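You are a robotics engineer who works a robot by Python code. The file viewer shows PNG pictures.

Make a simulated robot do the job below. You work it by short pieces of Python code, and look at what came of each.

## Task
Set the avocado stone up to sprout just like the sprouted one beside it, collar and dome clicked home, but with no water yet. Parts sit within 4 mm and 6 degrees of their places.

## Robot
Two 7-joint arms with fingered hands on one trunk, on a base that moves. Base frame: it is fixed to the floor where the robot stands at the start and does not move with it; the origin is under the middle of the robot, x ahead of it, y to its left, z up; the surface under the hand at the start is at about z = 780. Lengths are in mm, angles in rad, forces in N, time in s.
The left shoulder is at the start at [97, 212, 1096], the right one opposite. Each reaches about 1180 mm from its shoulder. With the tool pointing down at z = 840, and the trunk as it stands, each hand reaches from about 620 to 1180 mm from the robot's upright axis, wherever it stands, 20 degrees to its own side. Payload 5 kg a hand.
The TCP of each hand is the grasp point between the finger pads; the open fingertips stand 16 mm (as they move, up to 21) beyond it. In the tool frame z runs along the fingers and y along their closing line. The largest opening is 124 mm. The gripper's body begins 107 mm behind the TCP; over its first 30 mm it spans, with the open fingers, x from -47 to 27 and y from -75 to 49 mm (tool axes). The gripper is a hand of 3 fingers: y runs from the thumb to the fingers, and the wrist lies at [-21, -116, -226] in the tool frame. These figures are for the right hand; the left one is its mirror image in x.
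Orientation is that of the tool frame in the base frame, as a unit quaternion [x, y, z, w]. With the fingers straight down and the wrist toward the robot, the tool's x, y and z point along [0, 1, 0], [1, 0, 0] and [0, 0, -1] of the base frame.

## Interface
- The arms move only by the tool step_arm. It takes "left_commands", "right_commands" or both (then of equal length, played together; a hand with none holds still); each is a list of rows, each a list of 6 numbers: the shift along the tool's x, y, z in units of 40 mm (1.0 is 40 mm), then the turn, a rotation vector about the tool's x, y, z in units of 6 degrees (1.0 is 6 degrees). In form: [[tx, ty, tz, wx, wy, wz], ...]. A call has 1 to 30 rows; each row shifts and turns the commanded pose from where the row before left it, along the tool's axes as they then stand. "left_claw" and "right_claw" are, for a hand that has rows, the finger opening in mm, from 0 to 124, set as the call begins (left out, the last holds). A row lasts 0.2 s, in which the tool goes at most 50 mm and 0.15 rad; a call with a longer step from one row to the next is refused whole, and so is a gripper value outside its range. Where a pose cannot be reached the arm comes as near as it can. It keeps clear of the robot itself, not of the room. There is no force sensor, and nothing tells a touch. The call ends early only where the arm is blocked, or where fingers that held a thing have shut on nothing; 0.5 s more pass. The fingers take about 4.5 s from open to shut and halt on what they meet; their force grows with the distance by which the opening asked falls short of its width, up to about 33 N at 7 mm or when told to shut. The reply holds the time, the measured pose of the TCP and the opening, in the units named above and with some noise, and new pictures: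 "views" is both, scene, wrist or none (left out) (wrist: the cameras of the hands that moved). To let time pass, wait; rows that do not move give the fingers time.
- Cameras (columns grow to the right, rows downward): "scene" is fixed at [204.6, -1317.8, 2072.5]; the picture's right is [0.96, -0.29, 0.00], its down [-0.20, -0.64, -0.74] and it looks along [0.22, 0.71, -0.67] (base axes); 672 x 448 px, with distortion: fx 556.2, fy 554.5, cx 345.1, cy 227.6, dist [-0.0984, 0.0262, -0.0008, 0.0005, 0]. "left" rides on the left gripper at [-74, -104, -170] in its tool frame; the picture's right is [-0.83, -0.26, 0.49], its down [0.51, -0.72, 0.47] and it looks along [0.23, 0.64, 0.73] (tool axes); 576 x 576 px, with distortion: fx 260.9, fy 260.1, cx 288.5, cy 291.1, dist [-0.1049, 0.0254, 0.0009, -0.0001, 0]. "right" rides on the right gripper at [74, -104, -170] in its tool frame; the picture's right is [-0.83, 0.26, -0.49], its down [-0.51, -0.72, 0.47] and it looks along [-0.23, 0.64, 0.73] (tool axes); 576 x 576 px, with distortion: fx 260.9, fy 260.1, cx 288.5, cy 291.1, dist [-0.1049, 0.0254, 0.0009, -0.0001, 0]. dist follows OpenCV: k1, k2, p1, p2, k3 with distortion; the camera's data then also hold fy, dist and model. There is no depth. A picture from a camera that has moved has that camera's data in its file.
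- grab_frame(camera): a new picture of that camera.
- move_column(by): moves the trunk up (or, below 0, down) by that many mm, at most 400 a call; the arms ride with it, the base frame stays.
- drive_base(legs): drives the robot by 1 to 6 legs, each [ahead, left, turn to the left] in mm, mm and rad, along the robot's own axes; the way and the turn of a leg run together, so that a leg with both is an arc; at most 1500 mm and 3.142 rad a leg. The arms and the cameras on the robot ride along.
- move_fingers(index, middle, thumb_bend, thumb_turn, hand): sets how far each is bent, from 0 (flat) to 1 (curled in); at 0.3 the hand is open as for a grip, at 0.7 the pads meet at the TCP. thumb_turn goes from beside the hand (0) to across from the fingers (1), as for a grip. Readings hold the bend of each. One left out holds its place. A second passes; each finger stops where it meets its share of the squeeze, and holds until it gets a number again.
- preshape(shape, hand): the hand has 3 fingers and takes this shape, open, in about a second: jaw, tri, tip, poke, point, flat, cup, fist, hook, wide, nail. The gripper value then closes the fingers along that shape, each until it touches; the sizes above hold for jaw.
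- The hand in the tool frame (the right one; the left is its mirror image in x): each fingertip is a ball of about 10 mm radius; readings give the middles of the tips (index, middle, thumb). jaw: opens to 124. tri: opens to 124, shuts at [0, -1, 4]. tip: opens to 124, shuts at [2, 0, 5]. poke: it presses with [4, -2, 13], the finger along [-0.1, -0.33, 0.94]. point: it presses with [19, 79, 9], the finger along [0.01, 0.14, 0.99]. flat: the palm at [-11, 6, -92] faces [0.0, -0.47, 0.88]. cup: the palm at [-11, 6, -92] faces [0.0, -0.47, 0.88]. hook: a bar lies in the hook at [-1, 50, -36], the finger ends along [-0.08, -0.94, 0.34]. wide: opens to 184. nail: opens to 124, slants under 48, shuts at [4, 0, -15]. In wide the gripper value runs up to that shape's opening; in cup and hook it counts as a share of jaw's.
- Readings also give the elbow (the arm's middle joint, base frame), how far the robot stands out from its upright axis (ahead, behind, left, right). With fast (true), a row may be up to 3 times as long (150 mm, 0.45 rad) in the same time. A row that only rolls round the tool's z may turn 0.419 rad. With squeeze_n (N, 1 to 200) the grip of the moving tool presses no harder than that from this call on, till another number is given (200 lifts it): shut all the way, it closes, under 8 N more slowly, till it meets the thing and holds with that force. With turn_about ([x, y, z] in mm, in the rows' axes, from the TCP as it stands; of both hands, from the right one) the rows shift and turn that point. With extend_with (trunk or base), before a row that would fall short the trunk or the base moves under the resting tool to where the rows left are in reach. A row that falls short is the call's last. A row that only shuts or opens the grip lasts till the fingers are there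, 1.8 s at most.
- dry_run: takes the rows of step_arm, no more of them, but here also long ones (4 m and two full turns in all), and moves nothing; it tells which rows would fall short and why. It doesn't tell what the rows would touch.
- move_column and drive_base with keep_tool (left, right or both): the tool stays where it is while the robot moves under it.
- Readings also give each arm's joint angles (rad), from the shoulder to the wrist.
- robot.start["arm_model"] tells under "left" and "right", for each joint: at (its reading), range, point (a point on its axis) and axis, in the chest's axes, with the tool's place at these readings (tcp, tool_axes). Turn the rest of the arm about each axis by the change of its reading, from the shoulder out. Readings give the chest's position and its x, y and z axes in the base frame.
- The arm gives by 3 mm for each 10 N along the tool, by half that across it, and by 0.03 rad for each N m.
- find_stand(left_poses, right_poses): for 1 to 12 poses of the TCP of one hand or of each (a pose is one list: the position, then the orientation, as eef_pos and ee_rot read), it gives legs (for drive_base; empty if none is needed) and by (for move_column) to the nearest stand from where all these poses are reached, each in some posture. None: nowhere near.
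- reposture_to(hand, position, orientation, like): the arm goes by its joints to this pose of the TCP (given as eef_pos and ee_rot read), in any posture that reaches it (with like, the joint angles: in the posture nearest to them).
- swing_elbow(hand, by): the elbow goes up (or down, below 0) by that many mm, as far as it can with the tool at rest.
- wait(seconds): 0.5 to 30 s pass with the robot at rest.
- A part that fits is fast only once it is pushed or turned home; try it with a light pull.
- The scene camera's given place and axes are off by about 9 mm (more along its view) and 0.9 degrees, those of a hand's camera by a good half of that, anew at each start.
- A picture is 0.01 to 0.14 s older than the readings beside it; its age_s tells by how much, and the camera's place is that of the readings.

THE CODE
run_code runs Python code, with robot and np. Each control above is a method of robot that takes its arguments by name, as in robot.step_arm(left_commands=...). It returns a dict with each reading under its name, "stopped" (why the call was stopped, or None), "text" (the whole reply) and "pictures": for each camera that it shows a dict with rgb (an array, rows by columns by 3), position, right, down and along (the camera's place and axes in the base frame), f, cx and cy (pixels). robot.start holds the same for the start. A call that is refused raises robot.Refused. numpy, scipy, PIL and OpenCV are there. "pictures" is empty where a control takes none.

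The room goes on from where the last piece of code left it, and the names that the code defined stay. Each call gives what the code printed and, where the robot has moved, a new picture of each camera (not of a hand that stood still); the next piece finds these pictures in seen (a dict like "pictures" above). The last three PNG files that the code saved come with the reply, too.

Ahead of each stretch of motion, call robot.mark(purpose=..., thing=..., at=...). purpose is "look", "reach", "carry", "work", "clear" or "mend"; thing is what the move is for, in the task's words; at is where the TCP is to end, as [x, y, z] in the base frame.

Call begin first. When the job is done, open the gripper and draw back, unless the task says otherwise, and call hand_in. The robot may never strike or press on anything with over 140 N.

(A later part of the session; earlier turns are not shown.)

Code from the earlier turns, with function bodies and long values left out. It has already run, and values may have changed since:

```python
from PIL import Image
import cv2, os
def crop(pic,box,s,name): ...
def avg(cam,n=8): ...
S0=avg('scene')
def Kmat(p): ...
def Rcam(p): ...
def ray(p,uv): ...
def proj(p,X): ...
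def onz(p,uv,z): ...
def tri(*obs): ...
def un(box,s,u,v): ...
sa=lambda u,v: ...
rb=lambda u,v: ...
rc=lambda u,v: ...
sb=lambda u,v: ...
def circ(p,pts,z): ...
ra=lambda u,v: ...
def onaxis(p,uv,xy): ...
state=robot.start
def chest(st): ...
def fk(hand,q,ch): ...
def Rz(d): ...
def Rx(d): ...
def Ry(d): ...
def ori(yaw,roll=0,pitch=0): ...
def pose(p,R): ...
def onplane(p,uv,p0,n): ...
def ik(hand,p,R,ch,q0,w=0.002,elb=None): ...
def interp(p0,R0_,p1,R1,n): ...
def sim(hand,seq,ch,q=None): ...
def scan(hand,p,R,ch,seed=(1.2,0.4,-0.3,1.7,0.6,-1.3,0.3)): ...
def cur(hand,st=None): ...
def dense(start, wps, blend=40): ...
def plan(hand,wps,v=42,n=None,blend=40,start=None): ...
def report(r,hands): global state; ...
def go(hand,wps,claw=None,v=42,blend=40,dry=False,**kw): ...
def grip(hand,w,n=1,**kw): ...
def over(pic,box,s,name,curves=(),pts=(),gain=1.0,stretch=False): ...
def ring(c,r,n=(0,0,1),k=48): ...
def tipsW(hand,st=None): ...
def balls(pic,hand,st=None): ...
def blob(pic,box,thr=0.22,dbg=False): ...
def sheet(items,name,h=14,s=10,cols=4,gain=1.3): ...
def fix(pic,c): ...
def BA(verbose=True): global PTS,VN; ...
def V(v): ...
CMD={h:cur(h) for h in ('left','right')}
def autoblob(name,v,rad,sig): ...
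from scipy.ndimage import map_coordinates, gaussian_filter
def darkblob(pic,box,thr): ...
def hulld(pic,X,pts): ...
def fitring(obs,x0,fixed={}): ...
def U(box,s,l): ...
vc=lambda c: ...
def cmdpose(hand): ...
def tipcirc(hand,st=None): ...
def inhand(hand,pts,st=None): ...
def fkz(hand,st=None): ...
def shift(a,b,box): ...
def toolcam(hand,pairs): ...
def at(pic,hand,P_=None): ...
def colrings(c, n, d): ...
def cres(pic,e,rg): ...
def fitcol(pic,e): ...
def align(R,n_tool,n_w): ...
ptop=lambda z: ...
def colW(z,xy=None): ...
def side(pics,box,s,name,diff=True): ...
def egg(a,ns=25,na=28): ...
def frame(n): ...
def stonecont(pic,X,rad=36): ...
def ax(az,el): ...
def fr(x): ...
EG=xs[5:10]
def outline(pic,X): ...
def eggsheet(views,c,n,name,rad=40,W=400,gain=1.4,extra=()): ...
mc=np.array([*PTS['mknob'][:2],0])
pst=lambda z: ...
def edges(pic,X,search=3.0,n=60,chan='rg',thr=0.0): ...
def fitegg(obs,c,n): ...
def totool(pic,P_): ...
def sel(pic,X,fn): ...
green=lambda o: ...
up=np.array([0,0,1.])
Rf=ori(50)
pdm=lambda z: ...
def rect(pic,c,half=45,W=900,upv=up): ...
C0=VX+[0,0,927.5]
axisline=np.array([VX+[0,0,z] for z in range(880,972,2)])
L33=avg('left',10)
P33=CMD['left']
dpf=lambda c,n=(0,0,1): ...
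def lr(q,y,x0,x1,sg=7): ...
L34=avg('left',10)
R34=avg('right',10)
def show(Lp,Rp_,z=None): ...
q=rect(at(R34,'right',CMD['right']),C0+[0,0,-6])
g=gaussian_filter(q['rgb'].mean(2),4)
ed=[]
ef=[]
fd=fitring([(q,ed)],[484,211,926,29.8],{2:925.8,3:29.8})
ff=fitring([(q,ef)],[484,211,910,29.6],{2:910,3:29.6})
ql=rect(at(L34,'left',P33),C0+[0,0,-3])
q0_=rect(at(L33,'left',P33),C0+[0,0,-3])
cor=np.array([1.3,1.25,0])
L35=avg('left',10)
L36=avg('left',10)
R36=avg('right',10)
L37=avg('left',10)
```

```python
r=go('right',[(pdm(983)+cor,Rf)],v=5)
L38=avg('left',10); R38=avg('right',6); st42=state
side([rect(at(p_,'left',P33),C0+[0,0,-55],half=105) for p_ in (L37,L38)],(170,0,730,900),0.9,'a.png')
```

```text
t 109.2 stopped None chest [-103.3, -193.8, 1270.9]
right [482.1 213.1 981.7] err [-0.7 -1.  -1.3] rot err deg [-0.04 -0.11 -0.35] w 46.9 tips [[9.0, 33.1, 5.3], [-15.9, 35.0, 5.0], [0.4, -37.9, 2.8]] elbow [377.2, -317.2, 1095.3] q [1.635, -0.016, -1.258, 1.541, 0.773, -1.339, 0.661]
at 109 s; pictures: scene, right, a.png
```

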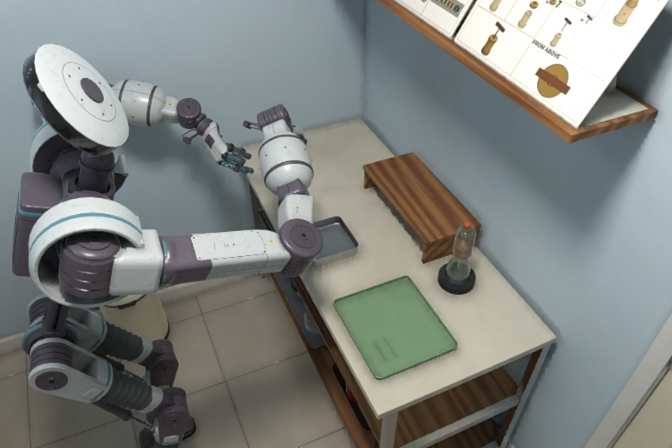

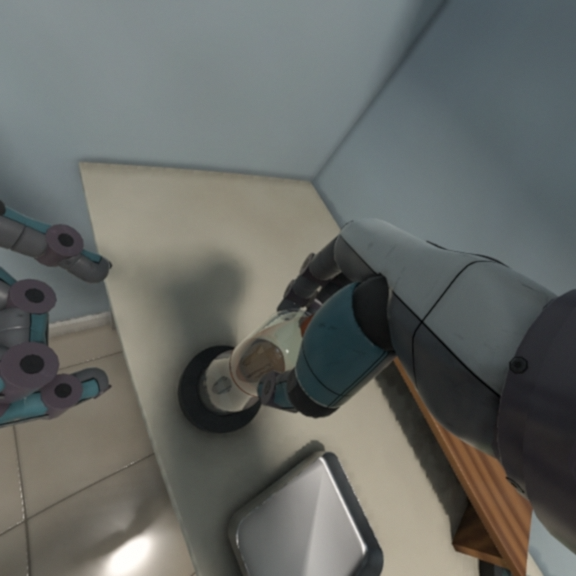

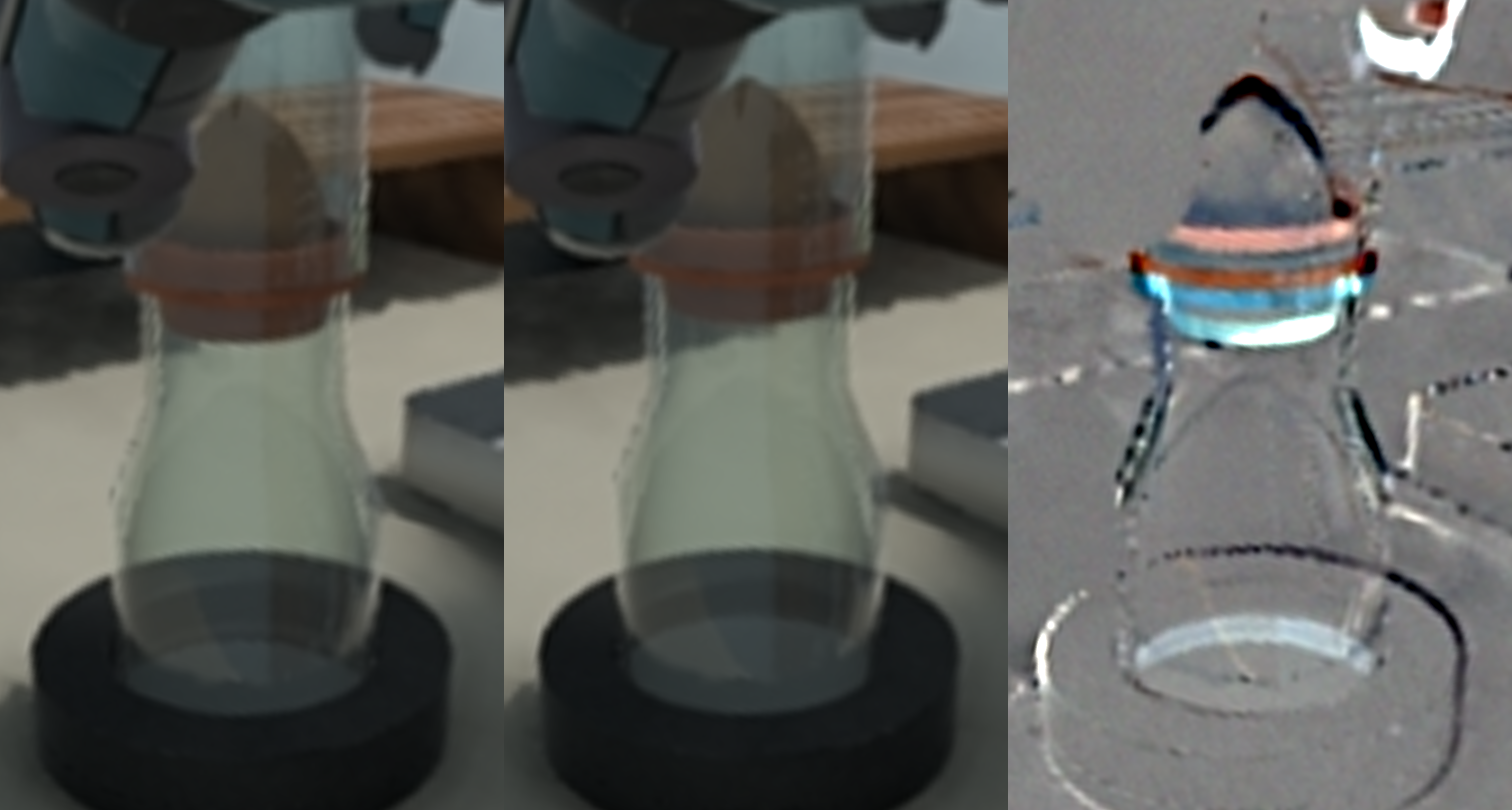

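```python
r=go('right',[(pdm(977)+cor,Rf)],v=4)
end=np.array([535,-10,1040.])
robot.mark(purpose='clear',thing='dome',at=list(end))
r=grip('right',92)
r=go('right',[(pdm(1068)+cor,Rf),(pdm(1068)+[20,-100,0],Rf),(end,Rf)],v=36,blend=20)
L39=avg('left',12); R39=avg('right',12); S39=avg('scene',20); st43=state
qs=[rect(p_,C0+[0,0,-25],half=135) for p_ in (at(L39,'left',P33),at(R39,'right',CMD['right']),fix(S39,'scene'))]+[rect(fix(S39,'scene'),mc+[0,0,903],half=135)]
Image.fromarray(np.clip(np.hstack([q['rgb'][:,230:670] for q in qs])*1.25,0,255).astype(np.uint8)).save('a.png')
A=[]
for p_ in (at(L39,'left',P33),at(R39,'right',CMD['right']),fix(S39,'scene')):
    q=rect(p_,C0,W=560,half=40); print(q['right'].round(2)); over(q,(0,0,560,560),1,'t.png',[outline(q,C0+egg(EG)@frame(up).T),colW(921.2)[2],axisline],gain=1.5); A.append(np.array(Image.open('t.png')))
os.remove('t.png'); Image.fromarray(np.hstack(A)).save('b.png')
side([S0,S39],(260,140,500,390),2.2,'c.png')
```

```text
t 110.3 stopped None chest [-103.7, -193.9, 1271.0]
right [482.  213.6 976.2] err [-0.8 -0.5 -0.8] rot err deg [-0.04 -0.11 -0.24] w 46.9 tips [[9.0, 33.1, 5.3], [-15.9, 35.0, 5.0], [0.4, -37.9, 2.8]] elbow [375.3, -314.0, 1094.7] q [1.628, -0.016, -1.262, 1.541, 0.768, -1.333, 0.661]
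t 112.1 stopped None chest [-103.5, -193.9, 1270.9]
right [482.4 213.8 976.1] err [-0.4 -0.3 -0.9] rot err deg [-0.04 -0.11 -0.24] w 92.7 tips [[9.7, 56.0, 5.2], [-15.8, 56.4, 5.0], [0.2, -57.1, 3.8]] elbow [378.5, -315.6, 1094.1] q [1.627, -0.016, -1.262, 1.541, 0.766, -1.333, 0.661]
t 114.7 stopped None chest [-104.5, -193.3, 1271.1]
right [ 534.9  -10.6 1039.9] err [-0.1 -0.6 -0.1] rot err deg [ 0.18 -0.19 -0.24] w 92.9 tips [[9.7, 56.0, 5.2], [-15.8, 56.4, 5.0], [0.2, -57.1, 3.8]] elbow [377.1, -518.3, 1114.3] q [1.642, 0.408, -1.121, 1.848, 0.984, -1.37, 0.518]
[-0.47 -0.88  0.  ]
[ 0.96 -0.27  0.  ]
[ 0.98 -0.18  0.  ]
at 115 s; pictures: scene, right, a.png, b.png, c.png
```

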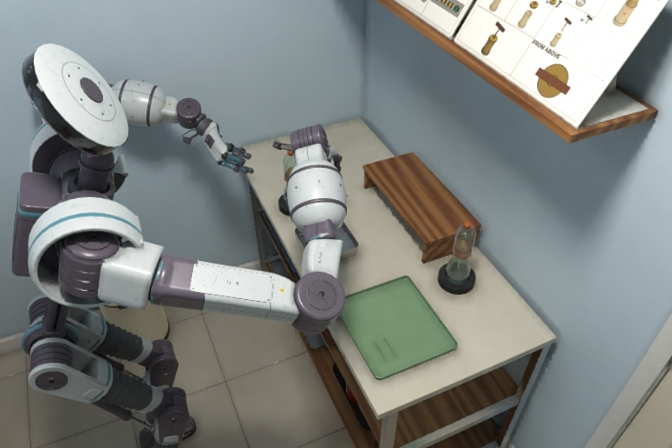

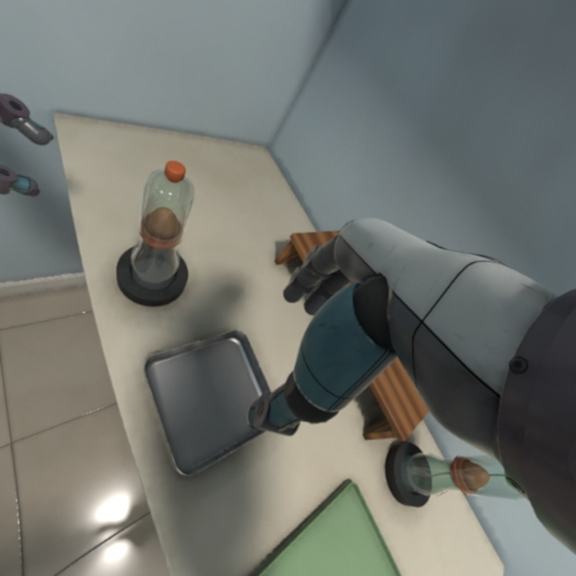

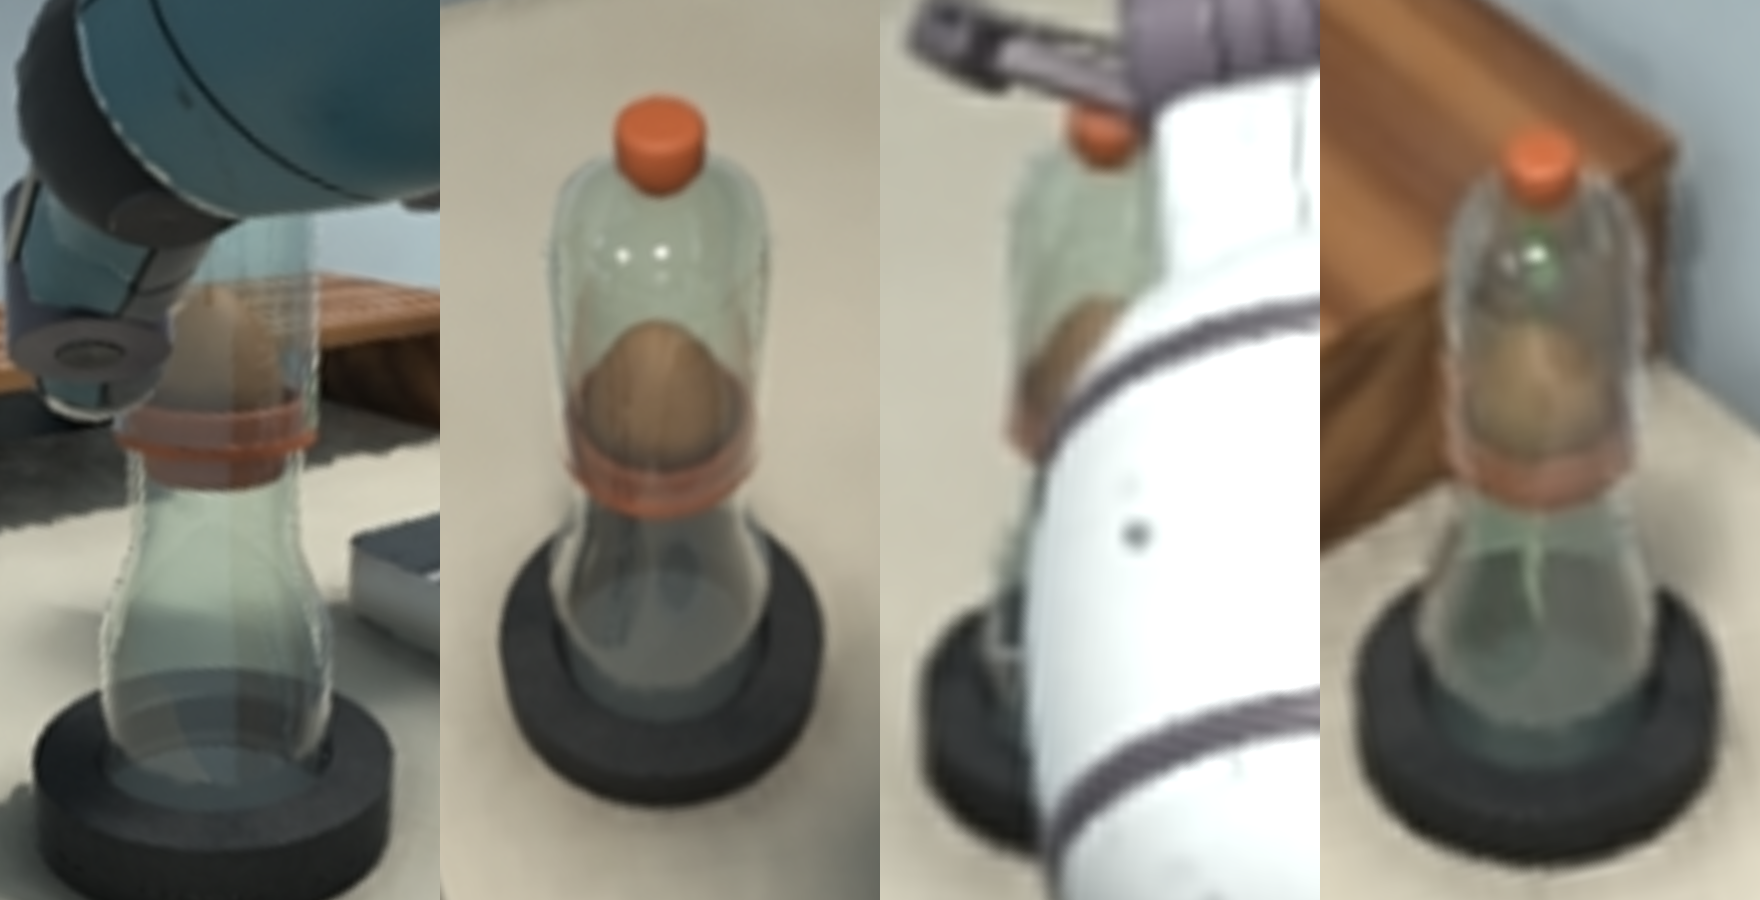

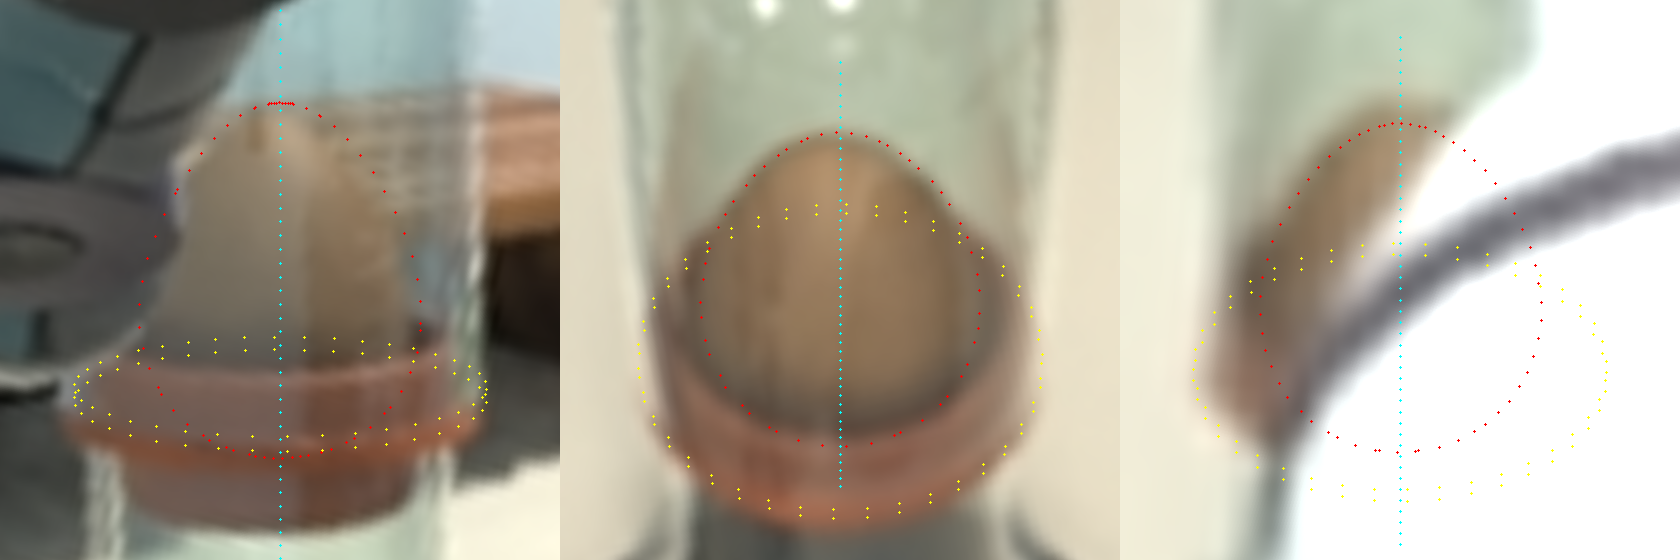

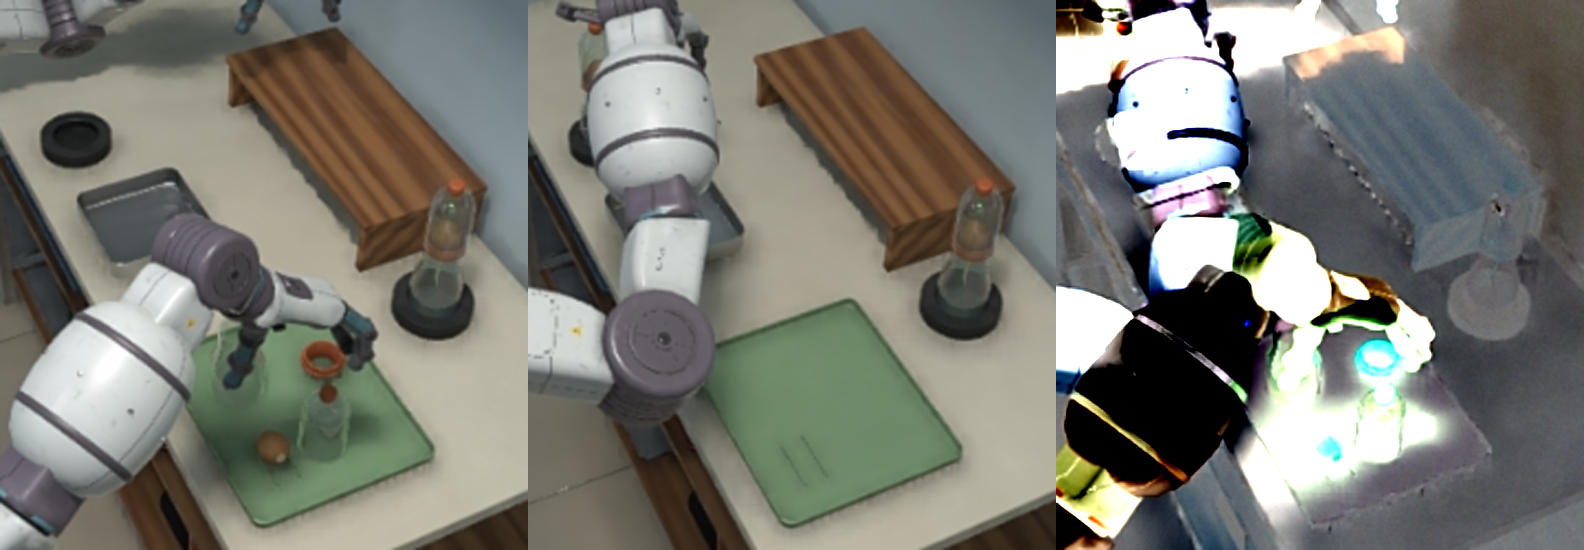

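Request:
hand_in()

```text
Handed in.
```

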